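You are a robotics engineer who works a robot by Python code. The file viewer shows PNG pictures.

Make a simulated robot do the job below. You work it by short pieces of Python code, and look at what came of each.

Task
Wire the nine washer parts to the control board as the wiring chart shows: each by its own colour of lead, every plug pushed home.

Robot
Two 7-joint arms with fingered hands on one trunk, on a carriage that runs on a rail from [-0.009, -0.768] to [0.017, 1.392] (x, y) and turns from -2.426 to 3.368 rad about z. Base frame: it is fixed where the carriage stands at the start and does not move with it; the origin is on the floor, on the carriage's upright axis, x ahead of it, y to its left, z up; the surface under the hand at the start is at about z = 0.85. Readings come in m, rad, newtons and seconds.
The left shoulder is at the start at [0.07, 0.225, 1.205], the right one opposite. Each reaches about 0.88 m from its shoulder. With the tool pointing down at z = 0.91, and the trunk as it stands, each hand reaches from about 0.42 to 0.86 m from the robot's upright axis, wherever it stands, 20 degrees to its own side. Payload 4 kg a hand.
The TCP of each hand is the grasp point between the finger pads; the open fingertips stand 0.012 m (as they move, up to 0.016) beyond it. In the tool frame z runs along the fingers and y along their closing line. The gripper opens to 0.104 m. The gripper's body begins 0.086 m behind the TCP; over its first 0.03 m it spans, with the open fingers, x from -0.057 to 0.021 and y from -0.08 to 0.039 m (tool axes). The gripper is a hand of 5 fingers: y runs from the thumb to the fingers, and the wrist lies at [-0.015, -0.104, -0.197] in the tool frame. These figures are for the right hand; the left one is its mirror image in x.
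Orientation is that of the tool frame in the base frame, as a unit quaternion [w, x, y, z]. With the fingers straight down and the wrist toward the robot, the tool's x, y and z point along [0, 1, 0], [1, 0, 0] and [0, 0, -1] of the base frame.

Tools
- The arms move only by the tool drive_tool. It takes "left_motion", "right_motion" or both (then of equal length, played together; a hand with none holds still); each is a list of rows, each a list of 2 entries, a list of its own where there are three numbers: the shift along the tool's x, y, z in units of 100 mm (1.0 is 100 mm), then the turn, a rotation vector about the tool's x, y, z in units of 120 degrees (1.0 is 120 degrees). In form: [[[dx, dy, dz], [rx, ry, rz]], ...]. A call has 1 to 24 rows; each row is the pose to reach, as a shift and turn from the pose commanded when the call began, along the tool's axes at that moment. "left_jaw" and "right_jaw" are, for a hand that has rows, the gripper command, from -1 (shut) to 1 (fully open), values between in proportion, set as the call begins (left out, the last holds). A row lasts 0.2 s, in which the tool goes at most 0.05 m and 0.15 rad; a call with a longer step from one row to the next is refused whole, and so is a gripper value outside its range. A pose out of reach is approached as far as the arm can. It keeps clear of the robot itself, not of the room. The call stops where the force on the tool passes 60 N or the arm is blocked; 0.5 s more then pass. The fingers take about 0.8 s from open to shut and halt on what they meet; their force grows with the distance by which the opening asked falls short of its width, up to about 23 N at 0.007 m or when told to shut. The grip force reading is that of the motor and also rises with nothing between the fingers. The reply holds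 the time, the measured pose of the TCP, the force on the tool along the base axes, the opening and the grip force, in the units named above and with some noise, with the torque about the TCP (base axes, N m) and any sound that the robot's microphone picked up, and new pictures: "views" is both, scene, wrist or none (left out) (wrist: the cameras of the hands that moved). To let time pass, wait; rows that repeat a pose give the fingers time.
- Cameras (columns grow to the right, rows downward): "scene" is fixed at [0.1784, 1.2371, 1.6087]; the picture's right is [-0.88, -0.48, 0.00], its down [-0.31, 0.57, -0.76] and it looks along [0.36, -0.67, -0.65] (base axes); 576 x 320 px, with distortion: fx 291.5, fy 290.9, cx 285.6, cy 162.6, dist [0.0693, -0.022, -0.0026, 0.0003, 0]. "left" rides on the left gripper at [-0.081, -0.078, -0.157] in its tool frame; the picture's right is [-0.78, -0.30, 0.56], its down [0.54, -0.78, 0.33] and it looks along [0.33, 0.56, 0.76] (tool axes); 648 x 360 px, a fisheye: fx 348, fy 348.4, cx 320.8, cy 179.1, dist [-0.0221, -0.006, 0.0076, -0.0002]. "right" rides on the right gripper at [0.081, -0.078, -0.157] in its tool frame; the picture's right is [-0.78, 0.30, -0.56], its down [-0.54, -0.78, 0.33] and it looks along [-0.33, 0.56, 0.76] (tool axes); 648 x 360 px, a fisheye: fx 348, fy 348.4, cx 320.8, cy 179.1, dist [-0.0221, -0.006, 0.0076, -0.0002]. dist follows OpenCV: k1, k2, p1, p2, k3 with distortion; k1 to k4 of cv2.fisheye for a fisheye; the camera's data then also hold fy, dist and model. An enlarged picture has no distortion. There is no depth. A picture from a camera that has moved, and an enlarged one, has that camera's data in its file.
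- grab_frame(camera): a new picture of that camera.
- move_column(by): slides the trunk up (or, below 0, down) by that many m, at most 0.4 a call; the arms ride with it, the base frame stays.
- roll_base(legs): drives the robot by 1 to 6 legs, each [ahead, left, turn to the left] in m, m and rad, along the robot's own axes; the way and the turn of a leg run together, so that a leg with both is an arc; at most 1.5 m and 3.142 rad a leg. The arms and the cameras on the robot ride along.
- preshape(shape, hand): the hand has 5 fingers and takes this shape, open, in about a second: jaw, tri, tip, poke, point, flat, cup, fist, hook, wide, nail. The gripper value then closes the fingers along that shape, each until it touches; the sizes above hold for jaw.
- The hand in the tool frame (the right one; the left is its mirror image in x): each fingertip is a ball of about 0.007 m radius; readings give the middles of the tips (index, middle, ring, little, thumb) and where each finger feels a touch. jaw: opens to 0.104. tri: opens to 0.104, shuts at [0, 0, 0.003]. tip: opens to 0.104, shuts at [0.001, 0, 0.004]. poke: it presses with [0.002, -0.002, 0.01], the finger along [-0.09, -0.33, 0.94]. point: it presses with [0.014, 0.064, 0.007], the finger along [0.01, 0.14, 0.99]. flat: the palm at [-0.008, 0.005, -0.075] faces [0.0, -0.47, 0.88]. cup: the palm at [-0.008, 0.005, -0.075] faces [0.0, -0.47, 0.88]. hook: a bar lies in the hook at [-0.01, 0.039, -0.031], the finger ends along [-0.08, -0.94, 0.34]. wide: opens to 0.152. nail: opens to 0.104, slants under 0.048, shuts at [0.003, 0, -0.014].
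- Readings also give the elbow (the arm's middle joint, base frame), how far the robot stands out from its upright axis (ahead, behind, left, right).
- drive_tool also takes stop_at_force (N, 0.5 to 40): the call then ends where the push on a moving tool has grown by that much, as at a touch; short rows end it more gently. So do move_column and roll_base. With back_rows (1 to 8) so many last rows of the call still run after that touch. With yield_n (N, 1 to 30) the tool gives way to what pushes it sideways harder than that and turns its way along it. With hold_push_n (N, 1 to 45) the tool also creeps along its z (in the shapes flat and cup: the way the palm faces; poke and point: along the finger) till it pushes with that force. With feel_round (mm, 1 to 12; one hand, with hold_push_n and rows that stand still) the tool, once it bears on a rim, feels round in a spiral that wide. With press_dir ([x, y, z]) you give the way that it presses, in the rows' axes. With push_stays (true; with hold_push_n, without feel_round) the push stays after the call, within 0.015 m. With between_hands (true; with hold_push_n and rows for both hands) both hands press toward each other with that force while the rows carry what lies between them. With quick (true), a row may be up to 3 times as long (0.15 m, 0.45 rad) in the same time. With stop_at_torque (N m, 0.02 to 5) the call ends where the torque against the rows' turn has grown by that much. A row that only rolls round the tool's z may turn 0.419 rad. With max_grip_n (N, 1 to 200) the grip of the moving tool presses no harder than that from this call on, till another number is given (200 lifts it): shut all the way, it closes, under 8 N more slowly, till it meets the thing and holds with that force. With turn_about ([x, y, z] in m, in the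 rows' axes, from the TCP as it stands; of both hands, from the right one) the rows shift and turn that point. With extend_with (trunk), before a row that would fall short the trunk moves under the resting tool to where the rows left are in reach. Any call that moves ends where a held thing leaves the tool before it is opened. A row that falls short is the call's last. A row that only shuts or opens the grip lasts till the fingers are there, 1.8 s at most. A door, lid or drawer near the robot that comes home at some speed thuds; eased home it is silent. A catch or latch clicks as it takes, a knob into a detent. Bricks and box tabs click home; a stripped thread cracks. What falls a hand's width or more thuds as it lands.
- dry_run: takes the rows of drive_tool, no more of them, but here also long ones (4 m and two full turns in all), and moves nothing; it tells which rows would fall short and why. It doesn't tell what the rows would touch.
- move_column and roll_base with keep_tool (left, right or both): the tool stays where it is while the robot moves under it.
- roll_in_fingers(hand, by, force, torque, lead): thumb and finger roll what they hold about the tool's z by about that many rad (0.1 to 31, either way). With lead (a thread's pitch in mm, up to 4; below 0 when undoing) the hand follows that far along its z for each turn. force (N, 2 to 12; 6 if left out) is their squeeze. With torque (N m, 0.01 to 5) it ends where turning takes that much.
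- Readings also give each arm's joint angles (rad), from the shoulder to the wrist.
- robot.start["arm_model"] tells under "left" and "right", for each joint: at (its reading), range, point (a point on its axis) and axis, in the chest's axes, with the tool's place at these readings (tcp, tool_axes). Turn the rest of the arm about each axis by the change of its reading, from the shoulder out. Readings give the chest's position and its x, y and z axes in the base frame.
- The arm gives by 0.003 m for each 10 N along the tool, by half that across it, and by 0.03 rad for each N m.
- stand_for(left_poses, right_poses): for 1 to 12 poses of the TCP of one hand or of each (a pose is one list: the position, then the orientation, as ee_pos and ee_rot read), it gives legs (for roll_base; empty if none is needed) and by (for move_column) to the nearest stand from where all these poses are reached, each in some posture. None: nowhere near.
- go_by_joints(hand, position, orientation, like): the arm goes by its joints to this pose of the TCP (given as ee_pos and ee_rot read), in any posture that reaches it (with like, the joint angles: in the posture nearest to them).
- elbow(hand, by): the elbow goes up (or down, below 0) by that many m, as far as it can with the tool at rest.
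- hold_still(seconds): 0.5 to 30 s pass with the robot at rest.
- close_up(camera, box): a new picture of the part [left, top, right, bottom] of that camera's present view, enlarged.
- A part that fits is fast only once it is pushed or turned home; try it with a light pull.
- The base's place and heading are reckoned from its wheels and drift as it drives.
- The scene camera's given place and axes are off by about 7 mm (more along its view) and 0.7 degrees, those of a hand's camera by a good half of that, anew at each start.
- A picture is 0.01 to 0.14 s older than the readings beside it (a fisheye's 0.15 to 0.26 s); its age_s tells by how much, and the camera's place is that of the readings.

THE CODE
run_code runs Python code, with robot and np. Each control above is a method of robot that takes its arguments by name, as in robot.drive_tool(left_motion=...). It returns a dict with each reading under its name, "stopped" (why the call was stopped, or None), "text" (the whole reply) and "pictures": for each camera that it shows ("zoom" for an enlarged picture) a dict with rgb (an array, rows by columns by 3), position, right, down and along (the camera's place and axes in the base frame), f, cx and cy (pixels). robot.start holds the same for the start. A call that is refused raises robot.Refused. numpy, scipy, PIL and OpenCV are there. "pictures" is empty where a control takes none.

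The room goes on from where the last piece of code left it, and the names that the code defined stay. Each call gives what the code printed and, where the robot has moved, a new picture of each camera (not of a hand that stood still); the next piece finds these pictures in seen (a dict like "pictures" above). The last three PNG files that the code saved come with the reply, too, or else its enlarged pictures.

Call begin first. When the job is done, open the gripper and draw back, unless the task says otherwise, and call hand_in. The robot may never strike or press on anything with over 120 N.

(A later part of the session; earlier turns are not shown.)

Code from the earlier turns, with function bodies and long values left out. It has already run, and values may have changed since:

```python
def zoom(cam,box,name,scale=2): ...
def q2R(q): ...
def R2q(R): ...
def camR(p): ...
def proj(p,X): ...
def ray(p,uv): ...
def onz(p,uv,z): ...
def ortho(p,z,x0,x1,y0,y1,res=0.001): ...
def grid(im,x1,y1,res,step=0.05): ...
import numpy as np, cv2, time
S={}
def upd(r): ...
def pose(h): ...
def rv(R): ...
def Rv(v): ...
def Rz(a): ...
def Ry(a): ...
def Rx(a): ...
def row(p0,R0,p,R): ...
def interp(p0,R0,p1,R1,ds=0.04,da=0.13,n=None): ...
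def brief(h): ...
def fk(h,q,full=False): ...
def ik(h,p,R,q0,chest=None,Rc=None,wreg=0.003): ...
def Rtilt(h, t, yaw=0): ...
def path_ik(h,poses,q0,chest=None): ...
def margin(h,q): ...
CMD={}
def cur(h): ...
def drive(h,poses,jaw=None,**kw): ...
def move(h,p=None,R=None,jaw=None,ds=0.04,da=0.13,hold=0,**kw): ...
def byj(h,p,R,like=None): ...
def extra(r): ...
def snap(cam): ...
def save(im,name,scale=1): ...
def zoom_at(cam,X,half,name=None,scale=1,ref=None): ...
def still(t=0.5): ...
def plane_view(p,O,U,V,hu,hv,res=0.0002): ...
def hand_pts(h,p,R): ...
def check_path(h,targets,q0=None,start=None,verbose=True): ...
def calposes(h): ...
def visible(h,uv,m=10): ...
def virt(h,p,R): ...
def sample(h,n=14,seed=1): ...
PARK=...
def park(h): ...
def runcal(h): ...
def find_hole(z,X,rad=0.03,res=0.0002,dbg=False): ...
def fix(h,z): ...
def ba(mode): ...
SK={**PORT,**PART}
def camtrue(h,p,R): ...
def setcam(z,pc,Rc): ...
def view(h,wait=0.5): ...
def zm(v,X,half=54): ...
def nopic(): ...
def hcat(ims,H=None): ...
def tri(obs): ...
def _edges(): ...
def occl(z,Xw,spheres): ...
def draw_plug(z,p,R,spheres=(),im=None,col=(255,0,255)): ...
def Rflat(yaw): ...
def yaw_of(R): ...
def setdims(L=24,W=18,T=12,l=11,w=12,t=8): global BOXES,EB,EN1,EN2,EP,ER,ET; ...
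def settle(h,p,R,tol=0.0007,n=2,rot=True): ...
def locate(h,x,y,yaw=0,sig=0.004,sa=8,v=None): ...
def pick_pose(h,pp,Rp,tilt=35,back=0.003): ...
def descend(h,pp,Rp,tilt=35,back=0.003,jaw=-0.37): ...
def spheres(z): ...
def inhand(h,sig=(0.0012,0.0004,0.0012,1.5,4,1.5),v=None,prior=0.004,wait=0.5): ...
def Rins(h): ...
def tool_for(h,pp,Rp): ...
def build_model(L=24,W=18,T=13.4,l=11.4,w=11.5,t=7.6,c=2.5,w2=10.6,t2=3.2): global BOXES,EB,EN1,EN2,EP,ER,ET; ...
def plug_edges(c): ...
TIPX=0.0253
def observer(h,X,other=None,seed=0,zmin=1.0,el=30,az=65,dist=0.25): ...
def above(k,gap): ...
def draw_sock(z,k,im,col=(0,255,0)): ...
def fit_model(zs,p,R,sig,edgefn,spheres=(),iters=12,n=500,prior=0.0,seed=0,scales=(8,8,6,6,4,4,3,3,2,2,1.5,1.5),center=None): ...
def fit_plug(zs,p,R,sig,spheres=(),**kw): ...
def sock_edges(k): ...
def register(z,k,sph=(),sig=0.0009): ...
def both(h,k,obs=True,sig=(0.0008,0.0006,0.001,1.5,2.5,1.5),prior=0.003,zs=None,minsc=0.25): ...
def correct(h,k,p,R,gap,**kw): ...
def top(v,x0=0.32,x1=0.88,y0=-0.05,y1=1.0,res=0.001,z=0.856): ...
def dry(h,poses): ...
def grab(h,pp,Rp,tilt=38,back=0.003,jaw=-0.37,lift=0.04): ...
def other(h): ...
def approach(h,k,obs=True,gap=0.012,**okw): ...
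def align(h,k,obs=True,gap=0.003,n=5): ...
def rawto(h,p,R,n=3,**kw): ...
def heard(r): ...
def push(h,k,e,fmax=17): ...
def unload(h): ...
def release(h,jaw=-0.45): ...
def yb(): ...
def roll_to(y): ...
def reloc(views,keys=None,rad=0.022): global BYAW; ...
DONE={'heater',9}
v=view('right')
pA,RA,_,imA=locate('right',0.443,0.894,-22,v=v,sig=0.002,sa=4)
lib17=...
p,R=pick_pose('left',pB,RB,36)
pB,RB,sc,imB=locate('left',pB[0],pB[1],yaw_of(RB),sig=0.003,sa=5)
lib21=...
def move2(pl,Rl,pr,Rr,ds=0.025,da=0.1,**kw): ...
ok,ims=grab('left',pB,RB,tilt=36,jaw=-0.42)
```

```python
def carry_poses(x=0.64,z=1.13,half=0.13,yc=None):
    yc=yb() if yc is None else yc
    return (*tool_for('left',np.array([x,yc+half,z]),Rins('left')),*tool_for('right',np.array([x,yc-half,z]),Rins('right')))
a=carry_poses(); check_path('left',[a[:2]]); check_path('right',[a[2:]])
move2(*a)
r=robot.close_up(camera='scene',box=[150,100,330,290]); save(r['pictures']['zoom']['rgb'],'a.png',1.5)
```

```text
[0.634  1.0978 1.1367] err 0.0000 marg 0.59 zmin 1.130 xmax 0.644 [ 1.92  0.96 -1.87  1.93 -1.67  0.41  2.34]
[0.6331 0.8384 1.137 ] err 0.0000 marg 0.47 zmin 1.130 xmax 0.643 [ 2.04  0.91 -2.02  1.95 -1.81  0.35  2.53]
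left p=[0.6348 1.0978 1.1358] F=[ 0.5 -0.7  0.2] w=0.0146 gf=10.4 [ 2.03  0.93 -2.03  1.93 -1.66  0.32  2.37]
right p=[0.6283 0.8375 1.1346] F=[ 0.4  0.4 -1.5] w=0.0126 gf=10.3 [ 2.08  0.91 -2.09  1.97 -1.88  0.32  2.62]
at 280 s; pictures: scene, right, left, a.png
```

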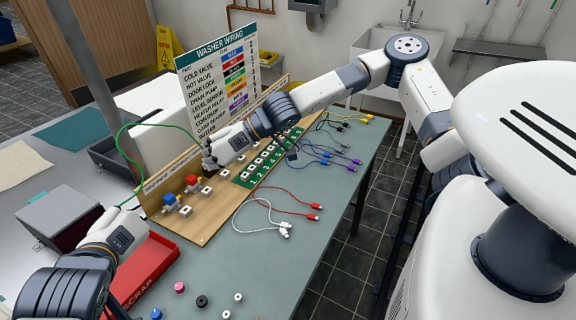

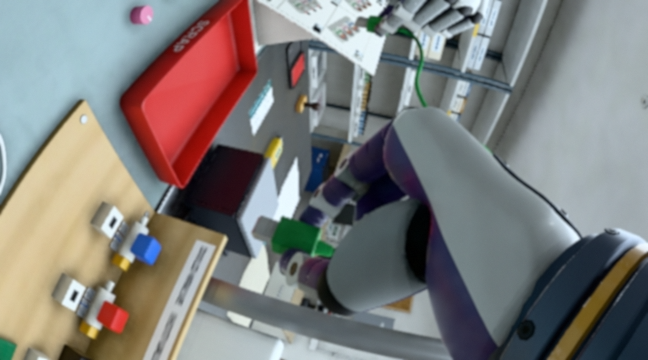

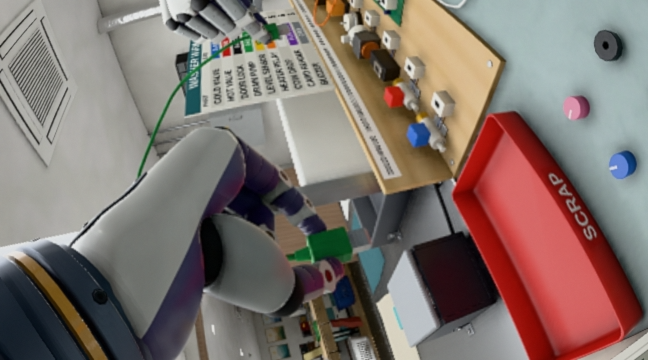

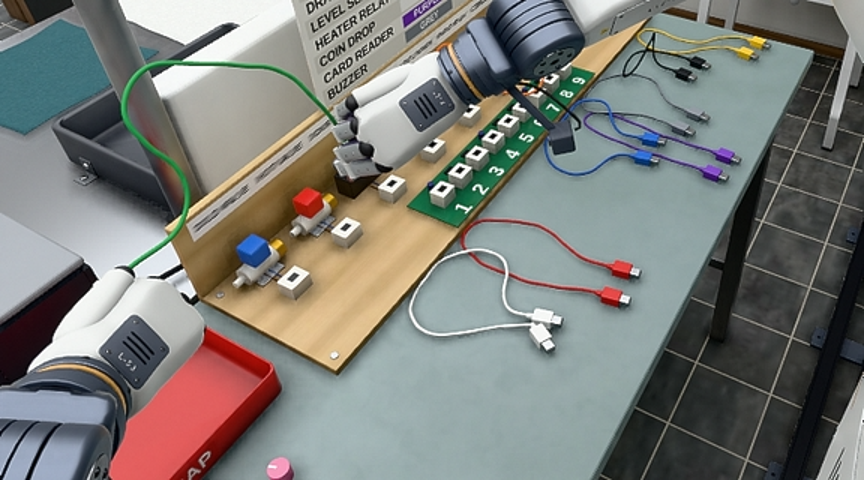

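```python
roll_to(0.47)
a=carry_poses(x=0.68,z=1.06); move2(*a)
vl=view('left'); vr=view('right',0); reloc([vl,vr]); print(SK['drain'],SK[7]); nopic()
```

```text
base [0.0058, 0.4605, 0.003] None 
left p=[0.673  0.5917 1.0639] F=[ 0.9 -0.3 -0.8] w=0.0143 gf=10.3 [ 1.84  0.83 -2.03  1.74 -1.58  0.19  2.18]
right p=[0.6735 0.3319 1.0646] F=[ 0.8  0.9 -0.3] w=0.0129 gf=10.3 [ 1.86  0.83 -2.04  1.77 -1.93  0.22  2.55] 
reloc n=11 shift mm [-0.5 -0.4] yaw 0.08 max resid 1.0
[0.767  0.5474 0.8842] [0.6901 0.3582 0.8903]
at 286 s; pictures: scene, right, left
```

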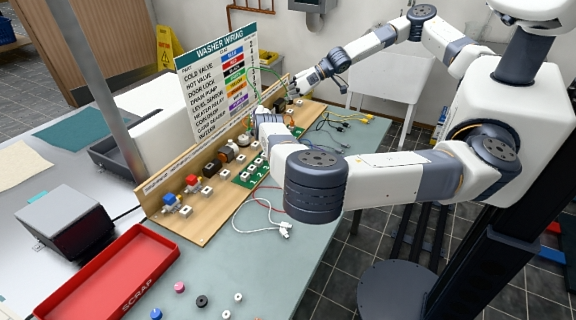

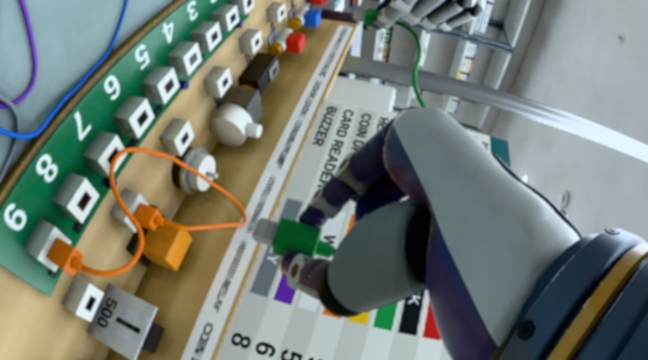

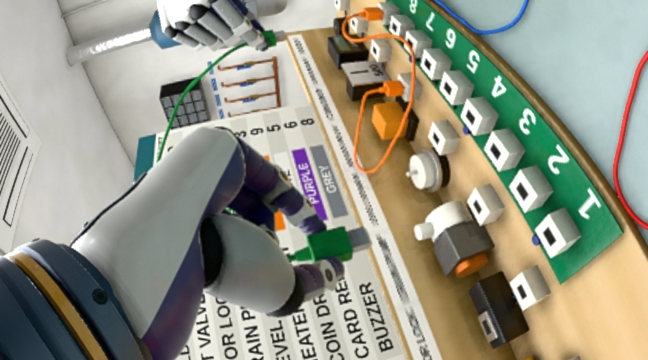

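```python
lab=[]
for vv,y in((vl,0.6),(vl,0.45),(vr,0.3)):
    X=np.array([0.862,y,0.945]); lab.append(plane_view(zm(vv,X,130),X,[0,-1,0],[0,0,-1],0.11,0.07,0.0005))
save(np.hstack(lab),'b.png')
approach('left','drain')
ok,e,ims=align('left','drain'); print(ok); save(hcat(ims,500),'a.png')
```

```text
left in hand [-1.9668  0.0875  9.7156] X [-0.811 -0.019  0.585] angle 54.2 change mm [ 0.7  0.5 -0.6] deg [ 0.4 -0.8  1.2] score 0.59
left p=[0.7617 0.5503 0.929 ] F=[ 0.4 -0.3  0.3] w=0.0143 gf=9.9 [1.323, 0.538, -1.663, 1.211, -1.26, 0.208, 1.524]
  view 0 socket off [0.8 1.  0.8] score 0.59
  view 1 socket off [1.2 0.1 0.9] score 0.69
left a [-2.6 -0.8  7.9] angle 56.1 tip-socket mm [-1.8  2.5 11.5] rot err [-0.6  1.7  0.4] score 0.49
  view 0 socket off [ 0.5  1.3 -0.5] score 0.43
  view 1 socket off [1.3 0.  0.8] score 0.60
left a [-2.6 -0.9  7.5] angle 55.1 tip-socket mm [ 0.1 -0.1  3.6] rot err [0.5 0.6 0. ] score 0.48
True
at 296 s; pictures: scene, right, left, b.png, a.png
```

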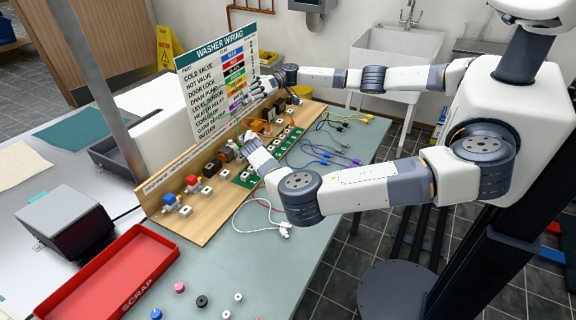

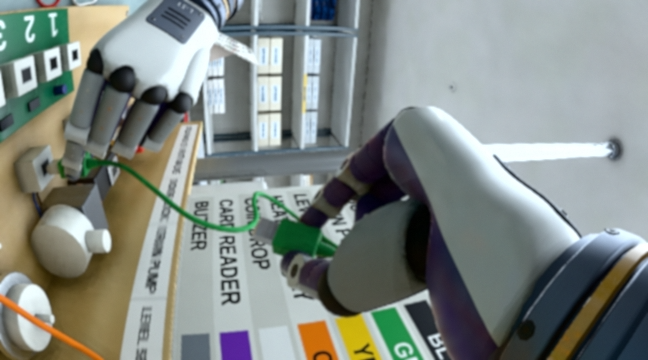

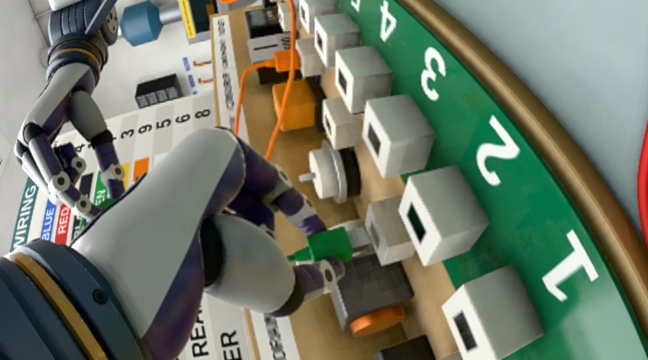

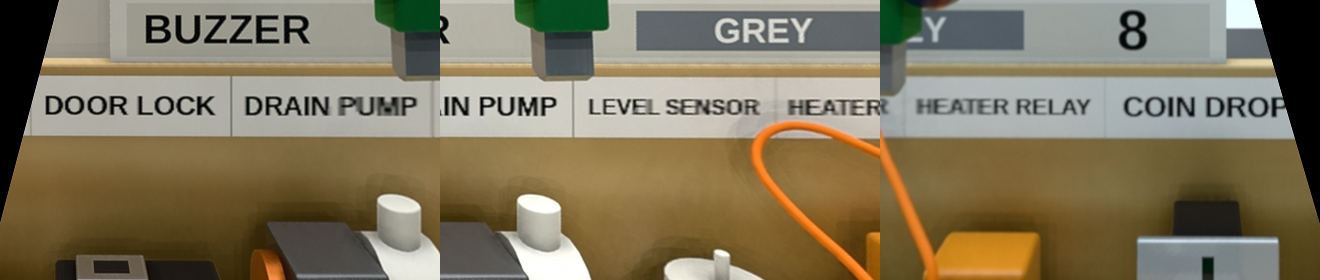

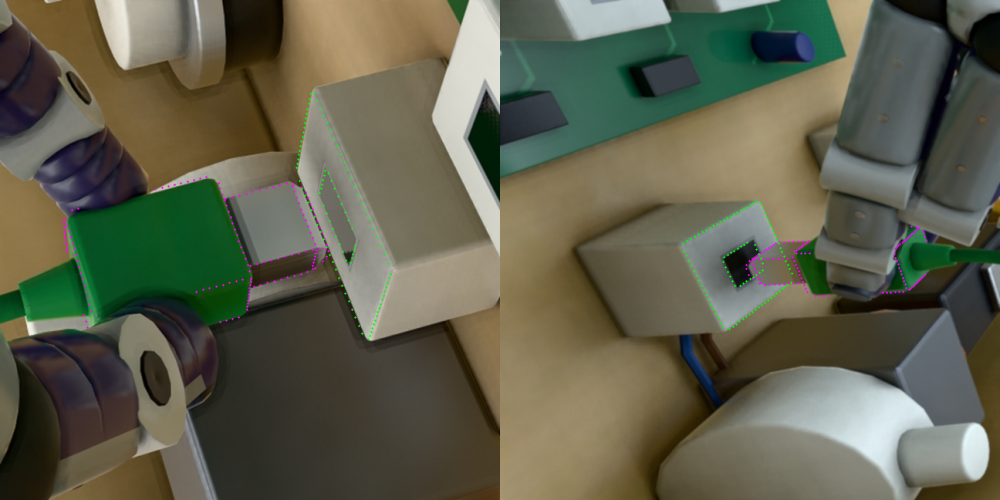

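```python
def finish(h,k,e):
    sn,st=push(h,k,e)
    v=view(h); im=zm(v,SK[k]+[0,0,0.008],54)['rgb']
    if sn:
        DONE.add(k); release(h); p,R=cur(h); move(h,p+[-0.06,0,0.07],ds=0.02,stop_at_force=6)
    else: print('NO SNAP')
    return sn,im
sn,im=finish('left','drain',e)
if sn:
    move('left',[0.62,0.62,1.08],Rtilt('left',35,-20))
    p,R=tool_for('right',np.array([0.68,0.34,1.05]),Rins('right')); move('right',p,R,ds=0.025,da=0.1)
save(im,'a.png',0.6)
```

```text
0:-0.7mm [-0.3 -0.2 -0.5] ; 3:1.1mm [ 0.2 -0.2  0.4] ; 6:3.1mm [-0.3 -1.2  2.9] ; 9:6.2mm [-0.6  0.6  3.2] ; 12:6.6mm [-1.1  1.2  5.2] ; 15:8.2mm [-1.6  0.8  7.8] ; 18:9.6mm [-1.8  0.2  9.4] ; 21:14.7mm [-2.2  0.2  9.7] heard: snap; 23:14.4mm [-3.2  1.  10.8] 
released left p=[0.7363 0.5464 0.9261] F=[0.3 0.6 0. ] w=0.0299 gf=0.1
at 317 s; pictures: scene, right, left, a.png
```

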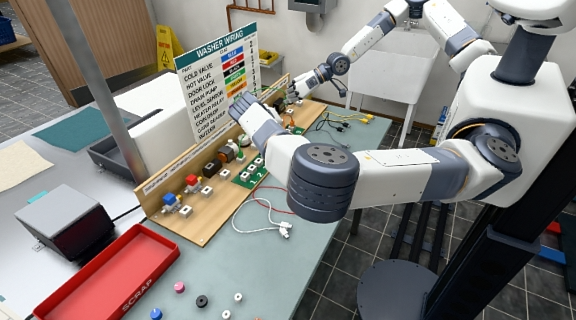

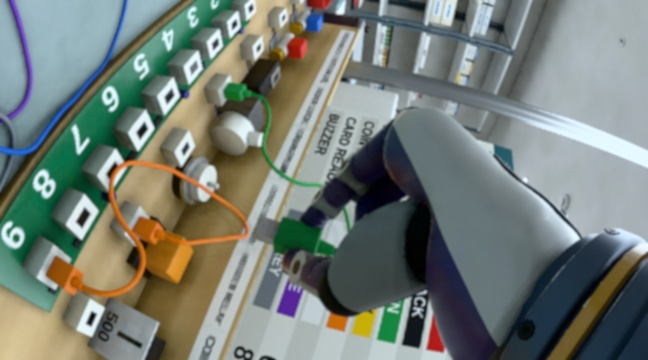

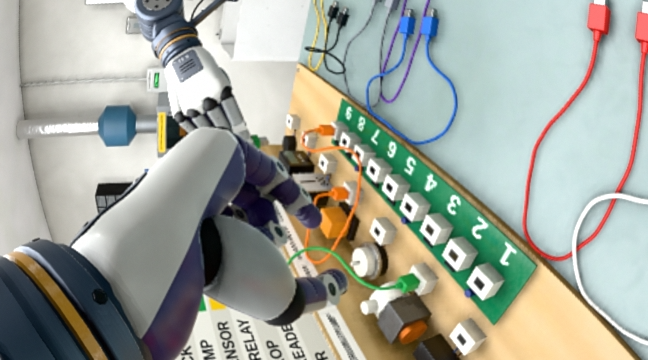

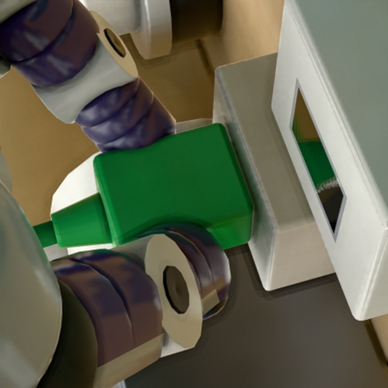

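```python
lib22=r'''
def approach(h,k,obs=True,gap=0.007,front=0.0,side=0.0,**okw):
    _,im=inhand(h,sig=(0.001,0.0006,0.001,2,4,3))
    p,R=tool_for(h,above(k,gap),Rins(h)); d=np.array([-front,side,0])
    move(h,p+d+[0,0,0.05],R,ds=0.025,da=0.1)
    if front or side:
        move(h,p+d+[0,0,0.01],R,ds=0.01,stop_at_force=4); _,im=inhand(h,sig=(0.0007,0.0005,0.0007,1.5,3,2)); p,R=tool_for(h,above(k,gap),Rins(h))
        move(h,p+d,R,ds=0.01,stop_at_force=4)
    r=move(h,p,R,ds=0.01,stop_at_force=4); print(brief(h),S[h+'_joint angles'])
    if obs:
        o=other(h); po,Ro=observer(o,SK[k]+[0,0,0.015],(p,R),**okw)
        move(o,po,Ro,ds=0.03,da=0.12)
    return im
'''
exec(lib22)
approach('right',7,front=0.035)
ok,e,ims=align('right',7); print(ok); save(hcat(ims,500),'a.png')
```

```text
right in hand [ 2.368  -0.3753  9.5111] X [0.85  0.    0.526] angle 58.3 change mm [ 0.5 -0.6  0.6] deg [ 0.2 -4.3 -1.3] score 0.51
right in hand [ 2.0103 -0.3105  9.574 ] X [ 0.857 -0.032  0.514] angle 59.0 change mm [-0.3 -0.1 -0.2] deg [ 0.2 -0.7  1.9] score 0.50
right p=[0.6838 0.3609 0.9306] F=[-0.1 -0.6  0.2] w=0.0122 gf=10.4 [1.595, 0.661, -2.169, 1.625, -0.703, -0.262, 1.168]
  view 0 socket off [-0.2  0.3 -0.1] score 0.51
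  view 1 socket off [ 0.2 -0.   0.2] score 0.48
right a [ 2.8 -1.2  7.6] angle 60.4 tip-socket mm [-1.8  0.6  9. ] rot err [-1.   1.5 -1.1] score 0.50
  view 0 socket off [-0.6  0.9 -0.7] score 0.34
  view 1 socket off [ 0.3 -0.1  0.4] score 0.45
right a [ 2.3 -1.1  7.9] angle 59.8 tip-socket mm [ 0.5 -1.5  3.1] rot err [-2.3  0.9 -1.3] score 0.46
  view 0 socket off [-0.4  1.2  0.8] score 0.41
  view 1 socket off [ 0.4 -0.1  0.4] score 0.42
right a [ 2.5 -1.1  7.3] angle 59.4 tip-socket mm [0.5 0.5 3.2] rot err [-1.  -0.4 -0.4] score 0.49
True
at 331 s; pictures: scene, right, left, a.png
```

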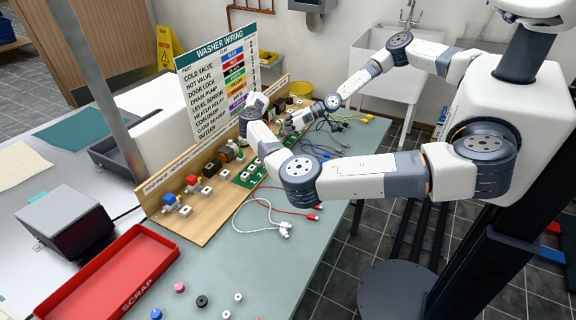

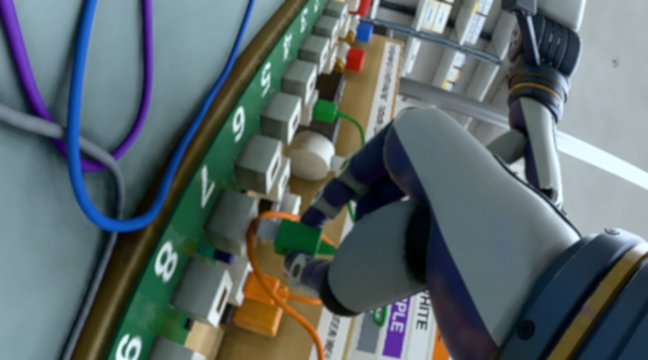

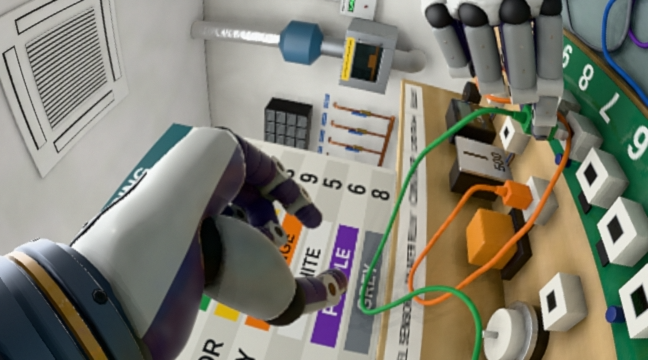

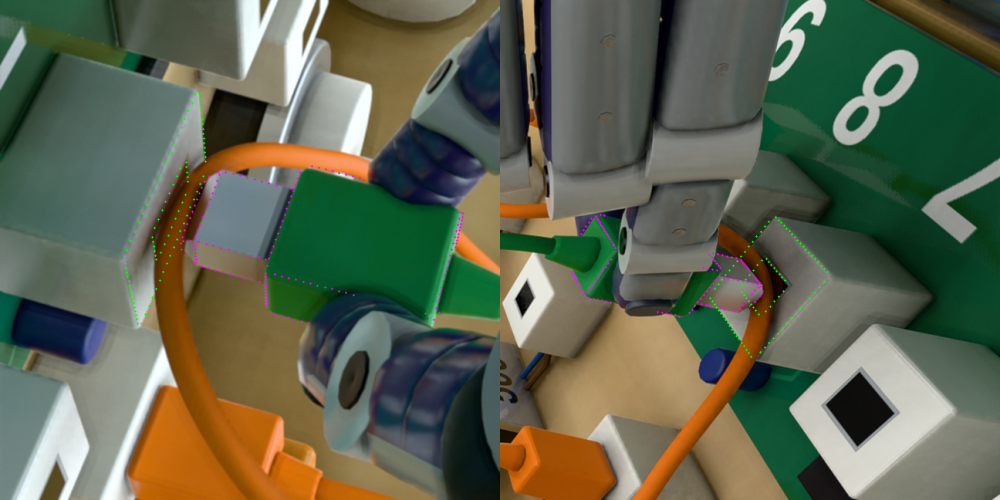

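```python
p,R=cur('right'); move('right',p+[0,0,0.02],ds=0.01); move('right',[0.66,0.30,1.04],ds=0.02)
move('left',[0.70,0.50,1.06],Rtilt('left',35,-35))
vl=view('left'); vr=view('right',0); X=np.array([0.75,0.35,0.915])
zl=zm(vl,X,110); zr=zm(vr,X,120)
save(hcat([zl['rgb'],zr['rgb']]),'a.png')
```

```text
at 336 s; pictures: scene, right, left, a.png
```

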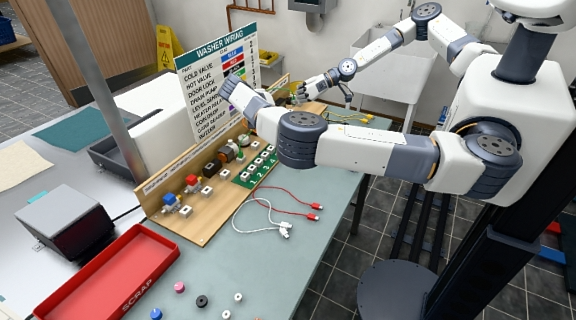

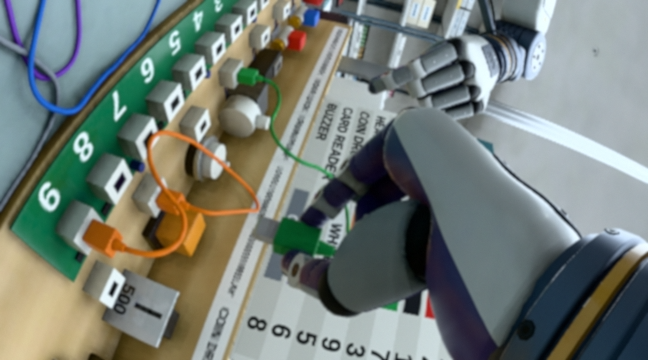

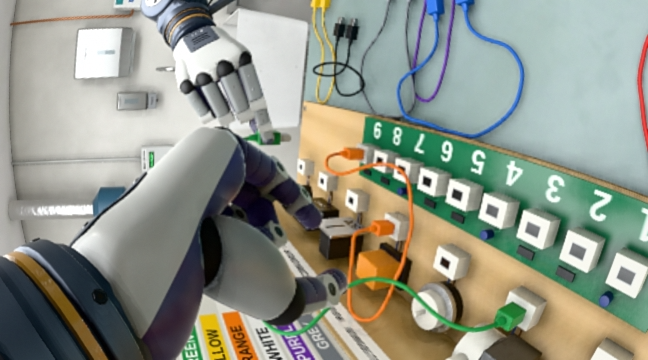

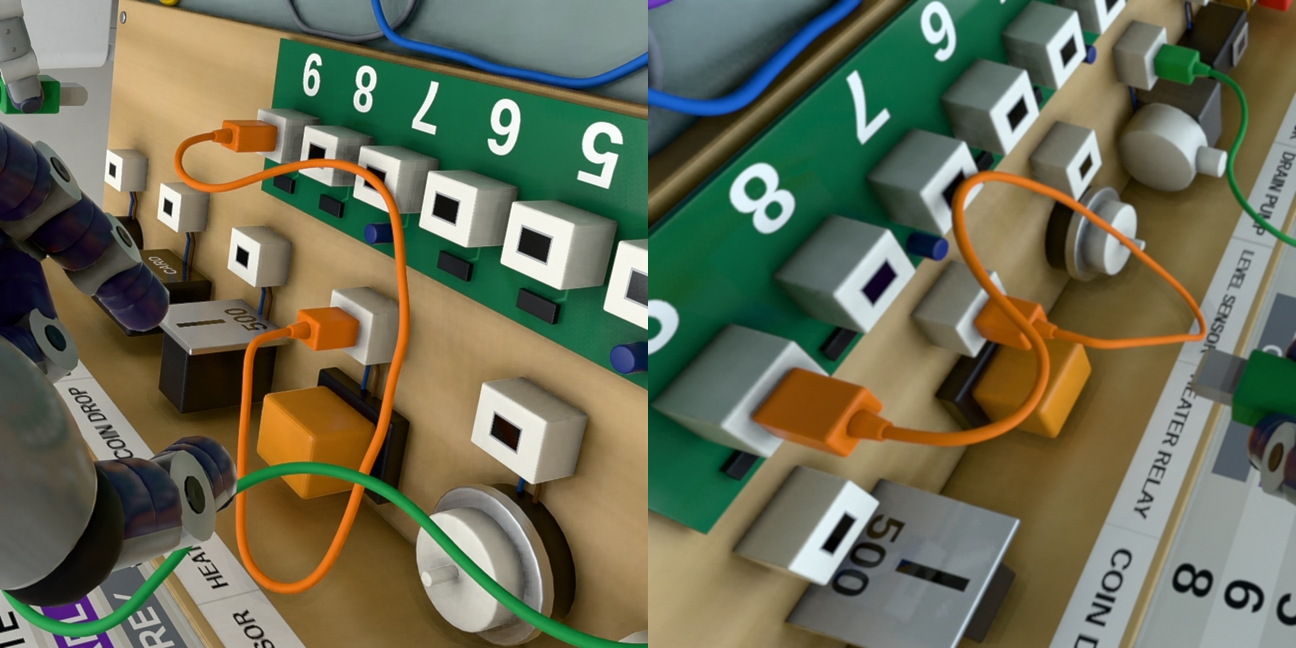

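```python
lib23=r'''
def polyl(P,step=2.0):
    P=np.array(P,float); s=np.r_[0,np.cumsum(np.linalg.norm(np.diff(P,axis=0),axis=1))]; t=np.arange(0,s[-1],step)
    from scipy.interpolate import CubicSpline
    return CubicSpline(s,P)(t)
def curve3d(za,A,zb,B,every=12):
    A,B=polyl(A),polyl(B); da,db=ray(za,A),ray(zb,B); base=zb['position']-za['position']
    N=np.cross(da[:,None],db[None]); D=np.abs(N@base)/np.linalg.norm(N,axis=2)
    C=np.full(D.shape,np.inf); C[0,0]=D[0,0]
    for i in range(len(A)):
        for j in range(len(B)):
            if i or j: C[i,j]=D[i,j]+min(C[i-1,j] if i else np.inf,C[i,j-1] if j else np.inf,C[i-1,j-1] if i and j else np.inf)
    i,j=len(A)-1,len(B)-1; path=[]
    while i or j:
        path.append((i,j)); i,j=min([(a,b) for a,b in((i-1,j),(i,j-1),(i-1,j-1)) if a>=0 and b>=0],key=lambda t:C[t])
    return np.array([np.r_[tri([(za,A[i]),(zb,B[j])]),D[i,j]] for i,j in path[::-1][::every]])
'''
exec(lib23)
A=[(216,136),(190,142),(178,162),(192,183),(220,187),(270,173),(320,163),(358,170),(388,198),(402,260),(404,330),(388,410),(358,490),(330,560),(292,589),(255,570),(240,520),(244,430),(248,360),(262,339),(290,331)]
B=[(888,434),(950,440),(1010,425),(1040,385),(1035,338),(1000,298),(968,255),(958,210),(975,180),(1010,178),(1070,202),(1130,246),(1180,292),(1201,330),(1170,341),(1100,344),(1056,333)]
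B=[(u-648,v) for u,v in B]
OC=curve3d(zl,A,zr,B,20); print((OC*1000).round(0)); nopic()
```

```text
[[690. 268. 922.   1.]
 [691. 270. 933.   0.]
 [696. 275. 942.   0.]
 [701. 283. 948.   0.]
 [705. 296. 950.   0.]
 [706. 310. 945.   0.]
 [702. 319. 935.   0.]
 [696. 324. 923.   0.]
 [691. 331. 912.   0.]
 [688. 342. 901.   0.]
 [690. 359. 893.   0.]
 [696. 373. 893.   0.]
 [709. 385. 894.   0.]
 [724. 394. 897.   0.]
 [738. 402. 900.   0.]
 [752. 408. 904.   0.]
 [766. 413. 910.   0.]
 [780. 416. 916.   0.]
 [794. 419. 923.   0.]
 [807. 422. 929.   0.]
 [821. 425. 935.   0.]
 [834. 424. 945.   0.]
 [840. 416. 956.   0.]
 [833. 404. 962.   2.]
 [820. 396. 963.   0.]
 [810. 384. 956.   0.]
 [799. 374. 951.   0.]
 [785. 363. 947.   0.]
 [772. 353. 939.   0.]
 [765. 348. 925.   0.]]
at 336 s; pictures: none, as the robot has not moved
```

```python
def plug_to(h,tip,**kw):
    p,R=tool_for(h,np.array(tip,float)+[0,0,TIPX],Rins(h)); return move(h,p,R,**kw)
move('left',[0.70,0.53,1.07],Rtilt('left',35,-35))
inhand('right')
plug_to('right',[0.655,0.340,0.95],ds=0.02); plug_to('right',[0.655,0.340,0.894],ds=0.01,stop_at_force=4)
plug_to('right',[0.722,0.340,0.894],ds=0.005,stop_at_force=4); print(brief('right'))
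z1=zm(view('left'),SK[7]+[0.02,0,0.01],70)
plug_to('right',[0.67,0.345,0.897],ds=0.006,stop_at_force=4)
z2=zm(view('left'),SK[7]+[0.02,0,0.01],70)
save(hcat([z1['rgb'],z2['rgb']],500),'a.png')
```

```text
right in hand [ 2.7984 -0.9836  8.9606] X [ 0.87  -0.067  0.488] angle 60.7 change mm [ 1.1 -0.3 -1.2] deg [-1.3 -1.3 -0.4] score 0.51
right p=[0.7166 0.3416 0.9248] F=[ 0.3 -0.4 -0.2] w=0.0120 gf=10.1
at 348 s; pictures: scene, right, left, a.png
```

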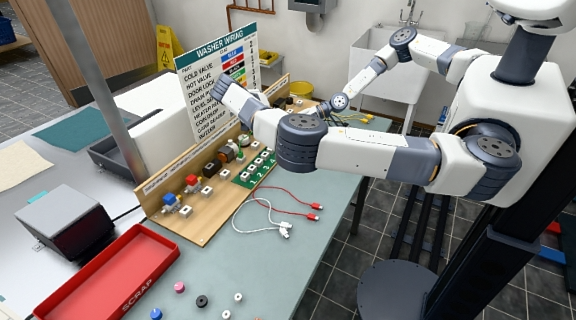

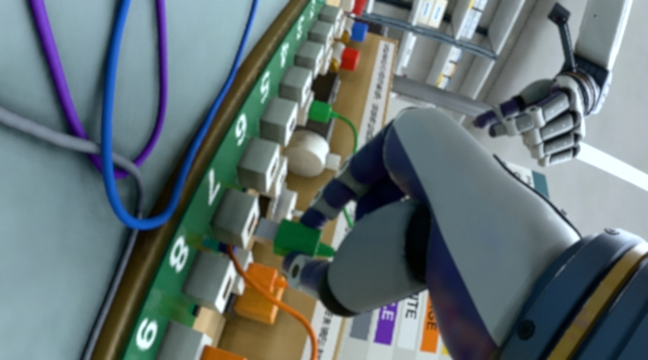

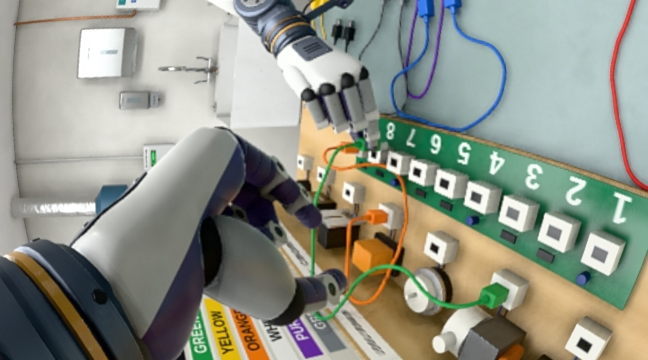

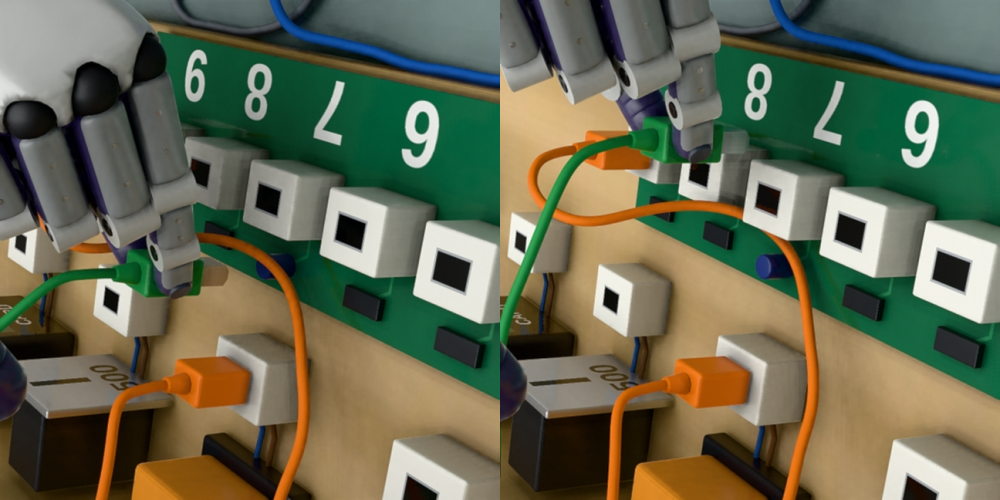

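```python
def approach_low(h,k,obs=True,gap=0.006,**okw):
    p,R=tool_for(h,above(k,gap),Rins(h)); r=move(h,p,R,ds=0.008,stop_at_force=4)
    if obs:
        o=other(h); po,Ro=observer(o,SK[k]+[0,0,0.015],(p,R),**okw); move(o,po,Ro,ds=0.03,da=0.12)
approach_low('right',7)
ok,e,ims=align('right',7); print(ok)
if ok: sn,im=finish('right',7,e); ims.append(im)
save(hcat(ims,430),'a.png')
```

```text
view 0 socket off [-0.3  0.2 -0.8] score 0.63
  view 1 socket off [0.8 0.1 0.3] score 0.70
right a [ 2.4 -1.9  8.3] angle 61.2 tip-socket mm [-1.   0.7  7.8] rot err [1.6 0.6 0.3] score 0.48
  view 0 socket off [-0.1  0.1 -0.2] score 0.59
  view 1 socket off [ 0.8 -0.   0.5] score 0.63
right a [ 3.  -1.9  8. ] angle 61.4 tip-socket mm [-0.6  1.5  2. ] rot err [3.5 0.7 0.5] score 0.48
  view 0 socket off [-0.5  1.2 -0. ] score 0.59
  view 1 socket off [0.9 0.2 0.3] score 0.65
right a [ 3.2 -1.8  8. ] angle 60.9 tip-socket mm [0.6 0.6 1.6] rot err [ 0.3 -0.3  0.5] score 0.43
True
0:-1.4mm [-0.  -0.1 -0.2] ; 3:0.2mm [-0.7  0.3  2.2] ; 6:0.7mm [-0.7  0.5  4.7] 
NO SNAP
at 357 s; pictures: scene, right, left, a.png
```

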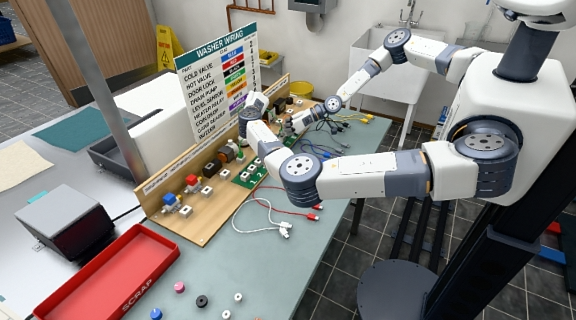

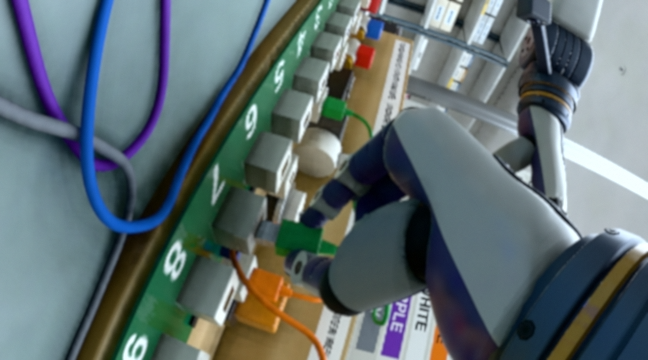

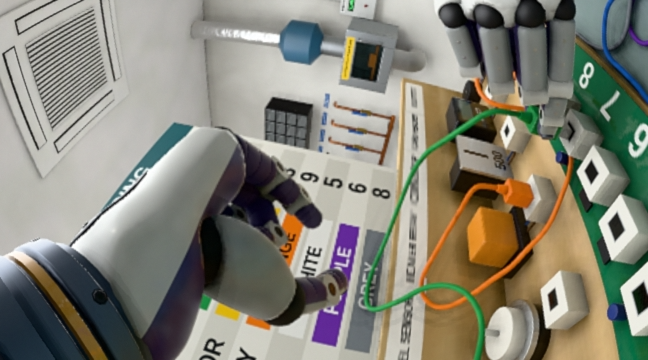

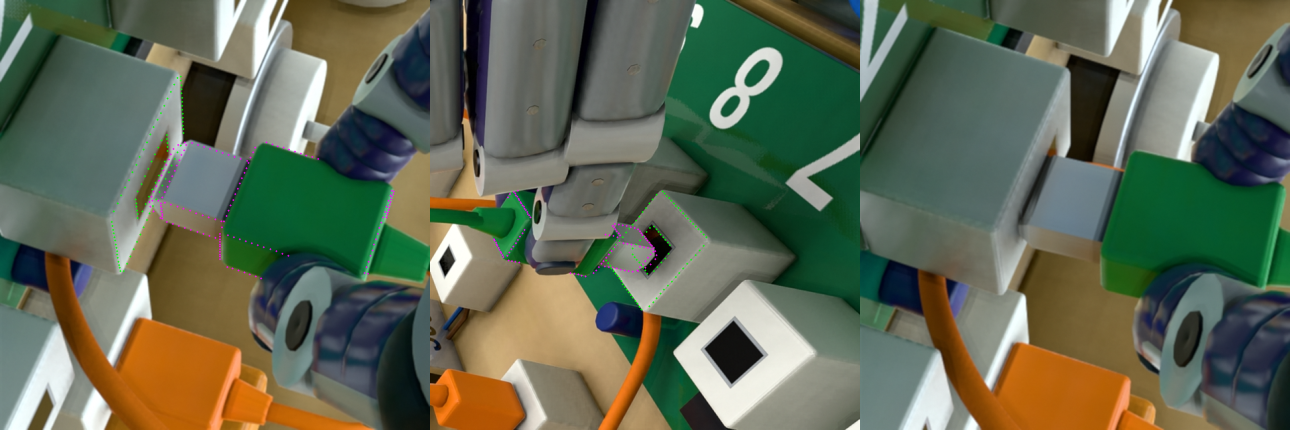

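```python
p,R,zs,ims0=both('right',7,sig=(0.001,0.001,0.001,2,3,3))
pc,Rc=cur('right'); rawto('right',pc+[0,0,0.008],Rc); print(S['right_mean force'])
ok,e,ims=align('right',7); print(ok)
save(hcat(ims0+ims[:1],560),'a.png')
```

```text
view 0 socket off [-0.2  0.6  0.3] score 0.48
  view 1 socket off [ 0.   0.1 -0.1] score 0.53
right a [ 1.5 -1.2  7.9] angle 59.9 tip-socket mm [ 1.1 -1.8 -0.8] rot err [-5.2 -1.5  1.2] score 0.48
[-0.07, 0.02, -0.3]
  view 0 socket off [0.  0.2 0.3] score 0.54
  view 1 socket off [1.7 0.5 0.4] score 0.57
right a [ 4.3 -1.7  8.1] angle 62.5 tip-socket mm [-1.1  0.4  1.7] rot err [ 3.9  1.4 -0.5] score 0.44
  view 0 socket off [-0.3  0.3 -0.9] score 0.58
  view 1 socket off [1.7 0.5 0.4] score 0.66
right a [ 4.1 -2.   8.3] angle 62.0 tip-socket mm [ 1.6 -0.9  2.3] rot err [-0.5 -0.1 -0.9] score 0.39
  view 0 socket off [ 0.1 -0.3  0.1] score 0.61
  view 1 socket off [1.6 0.3 0.5] score 0.67
right a [ 3.9 -2.3  7.2] angle 61.8 tip-socket mm [0.7 0.  3.8] rot err [-1.1 -0.3 -1.2] score 0.43
True
at 362 s; pictures: scene, right, a.png
```

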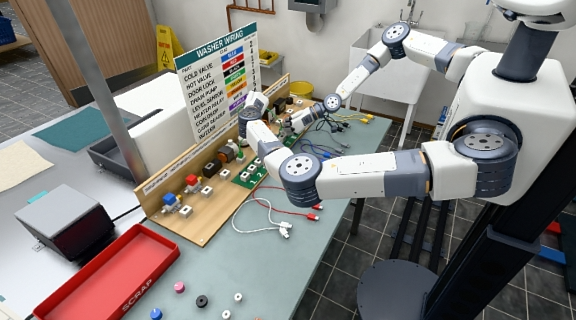

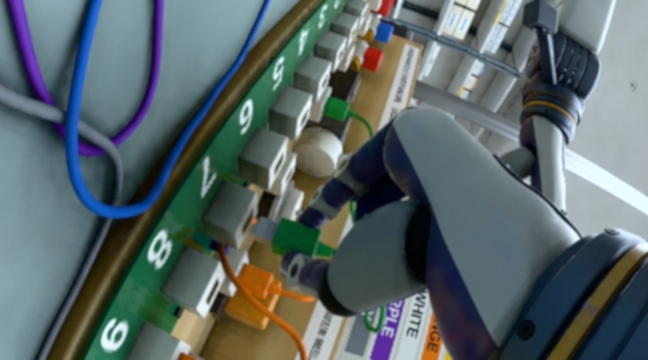

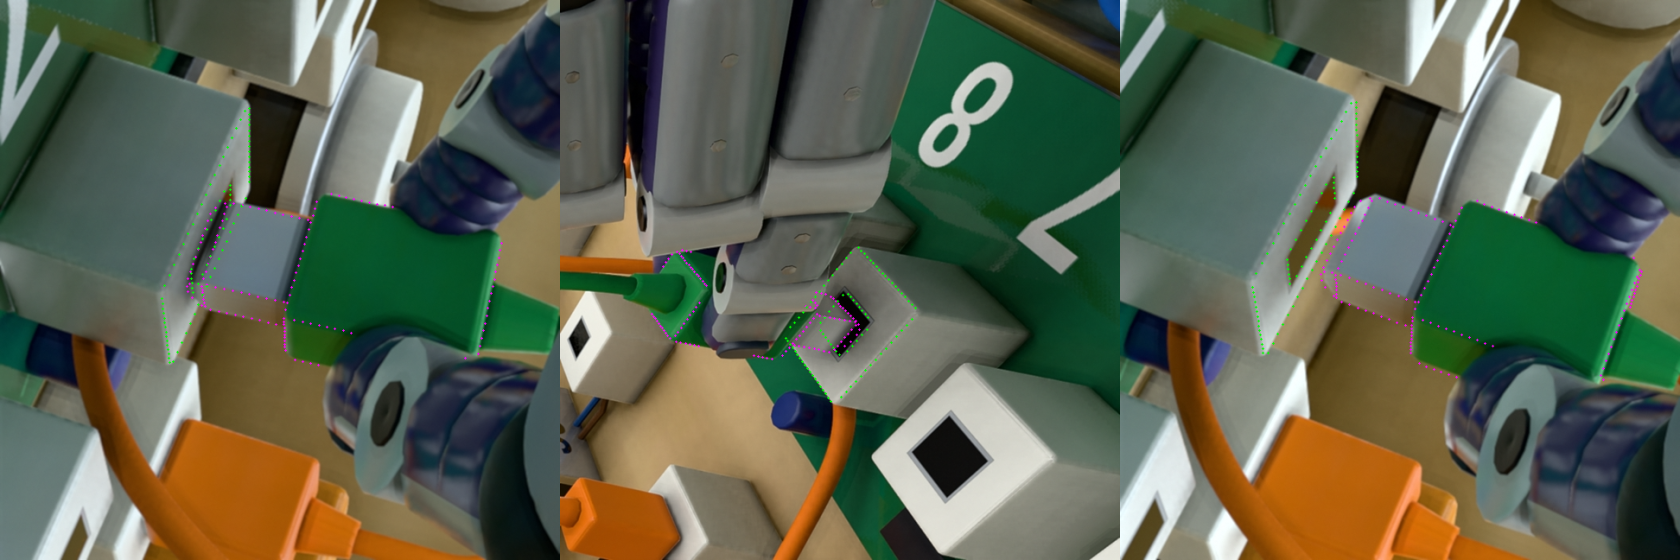

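```python
lib24=r'''
def enter(h,k,e,obs=True,n=7):
    """bring the tip 3 mm or more into the mouth, looking on the way"""
    ims=[]
    for i in range(n):
        pc,Rc=cur(h); F=np.array(S.get(h+'_mean force',[0,0,0])) if i else np.zeros(3)
        lat=-np.array([e[0]*0.6,e[1]*0.8,0])
        if F[2]>3.5 and e[2]>-0.002: dz=0.002
        elif e[2]>0.0012: dz=-(e[2]-0.0002)
        elif abs(e[1])>0.001 and e[2]>-0.0015: dz=0
        else: dz=-0.0035
        rawto(h,pc+lat+[0,0,dz],Rc,stop_at_force=6)
        p,R,zs,ims=both(h,k,obs,sig=(0.0007,0.0007,0.0008,1.5,2.5,2.5)); e=p+R[:,0]*TIPX-SK[k]
        print('   F',S.get(h+'_mean force'))
        if e[2]<-0.0027: return True,e,ims
    return False,e,ims
def push(h,k,e,fmax=17):
    pc,Rc=cur(h); z0=pose(h)[0][2]-e[2]; snap_=False; log=[]
    for d in(0.003,0.006,0.009,0.012,0.015,0.018,0.020,0.022,0.024,0.026):
        r=rawto(h,pc-[0,0,d],Rc,stop_at_force=12); F=np.array(S.get(h+'_mean force',S[h+'_wrist_force'])); dep=z0-pose(h)[0][2]
        log.append('%.1fmm %s %s'%(dep*1000,F.round(1),heard(r)))
        if snap_: break
        if 'snap' in heard(r): snap_=True; continue
        if r['stopped'] or F[2]>fmax: break
    print('; '.join(log)); return snap_,(pc,Rc,z0,e[2])
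def plug_in(h,k,obs=True,e=None):
    ims=[]
    if e is None:
        ok,e,ims=align(h,k,obs)
        if not ok and (abs(e[0])>0.002 or abs(e[1])>0.0015): print('NOT ALIGNED'); return False,ims
    ok,e,ims=enter(h,k,e,obs)
    if not ok: print('NOT ENTERED'); return False,ims
    sn,im=finish(h,k,e); return sn,ims+[im]
'''
exec(lib24)
sn,ims=plug_in('right',7,e=e); save(hcat(ims,430),'a.png')
```

```text
view 0 socket off [-0.2 -0.  -0.9] score 0.52
  view 1 socket off [1.6 0.4 0.4] score 0.58
right a [ 3.2 -2.4  7.6] angle 61.5 tip-socket mm [ 0.3 -2.5  1.3] rot err [-5.1 -0.7 -0.2] score 0.48
   F [-0.08, 0.13, -0.48]
  view 0 socket off [-0.7  1.1 -1.1] score 0.57
  view 1 socket off [ 1.7  0.8 -0.1] score 0.38
right a [ 3.8 -1.9  8. ] angle 61.4 tip-socket mm [ 0.2  1.3 -0.6] rot err [-2.9 -0.7  0.7] score 0.42
   F [-0.02, -0.55, 0.06]
  view 0 socket off [-0.5  0.6 -1.2] score 0.51
  view 1 socket off [1.8 0.7 0.1] score 0.43
right a [ 3.9 -2.2  7.2] angle 62.2 tip-socket mm [-0.6 -0.5 -1.3] rot err [-2.9  0.1  0.7] score 0.45
   F [0.29, 0.03, -0.23]
  view 0 socket off [-0.3  0.5 -0.6] score 0.47
  view 1 socket off [1.3 0.5 0.1] score 0.35
right a [ 2.8 -1.9  7.9] angle 61.5 tip-socket mm [-0.6 -0.9 -3.2] rot err [-4.7 -0.6  0.2] score 0.40
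   F [-0.17, 0.45, 2.24]
5.3mm [-0.2  0.7  3.5] ; 7.7mm [-1.  -0.1  3.5] ; 9.3mm [-1.5 -0.2  7.8] ; 12.2mm [-1.5 -1.6  9.4] ; 11.5mm [-1.7 -2.5 10.9] ; 14.6mm [-1.6 -2.2 12.5] heard: snap; 15.0mm [-1.1 -2.4 14.6] 
released right p=[0.6564 0.3636 0.9331] F=[-0.9  0.6 -0.5] w=0.0293 gf=0.1
at 384 s; pictures: scene, right, a.png
```

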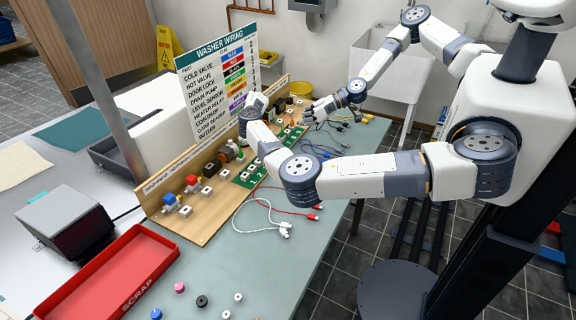

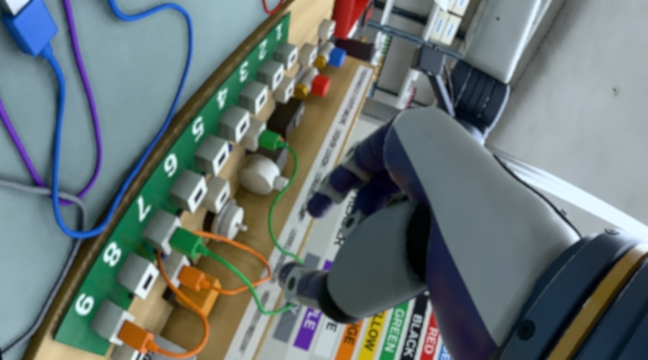

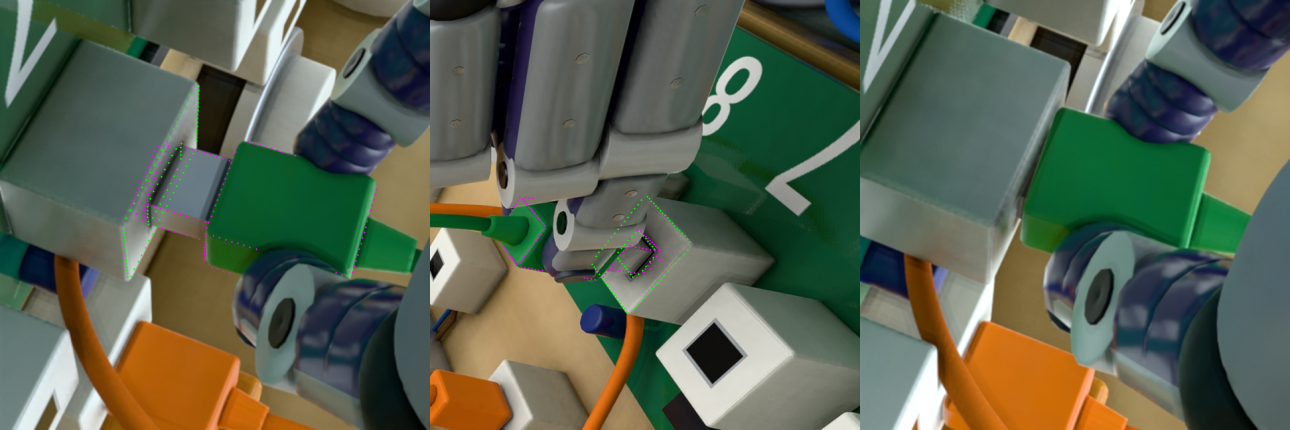

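```python
def park2():
    a=PARK['left'](); b=PARK['right'](); 
    for h in('left','right'):
        p,R=cur(h)
        if p[2]<1.04: move(h,[p[0],p[1],1.05])
    move2(*a,*b,ds=0.04,da=0.13)
move('left',[0.6,0.62,1.13],Rtilt('left',30,-25)); park2(); roll_to(0.06)
p,R=np.array([0.55,-0.02,1.02]),Rtilt('right',0,-10); check_path('right',[(p,R)]); move('right',p,R,jaw=-0.4)
v=view('right'); save(top(v,0.33,0.72,-0.1,0.45,0.0006),'a.png')
```

```text
left p=[0.4496 0.8207 1.1317] F=[ 0.5 -0.1  0. ] w=0.0299 gf=0.1 [ 2.33  1.41 -2.11  1.8  -0.86  1.37  1.87]
right p=[0.4483 0.1011 1.1297] F=[-0.4 -0.1  0. ] w=0.0293 gf=0.0 [ 2.31  1.44 -2.08  1.82  2.26 -1.38 -1.26] 
base [0.0024, 0.0726, 0.007] None 
[ 0.55 -0.02  1.02] err 0.0000 marg 0.46 zmin 1.008 xmax 0.612 [ 1.93  0.67 -2.11  1.66  2.31 -0.73 -0.8 ]
at 396 s; pictures: scene, right, left, a.png
```

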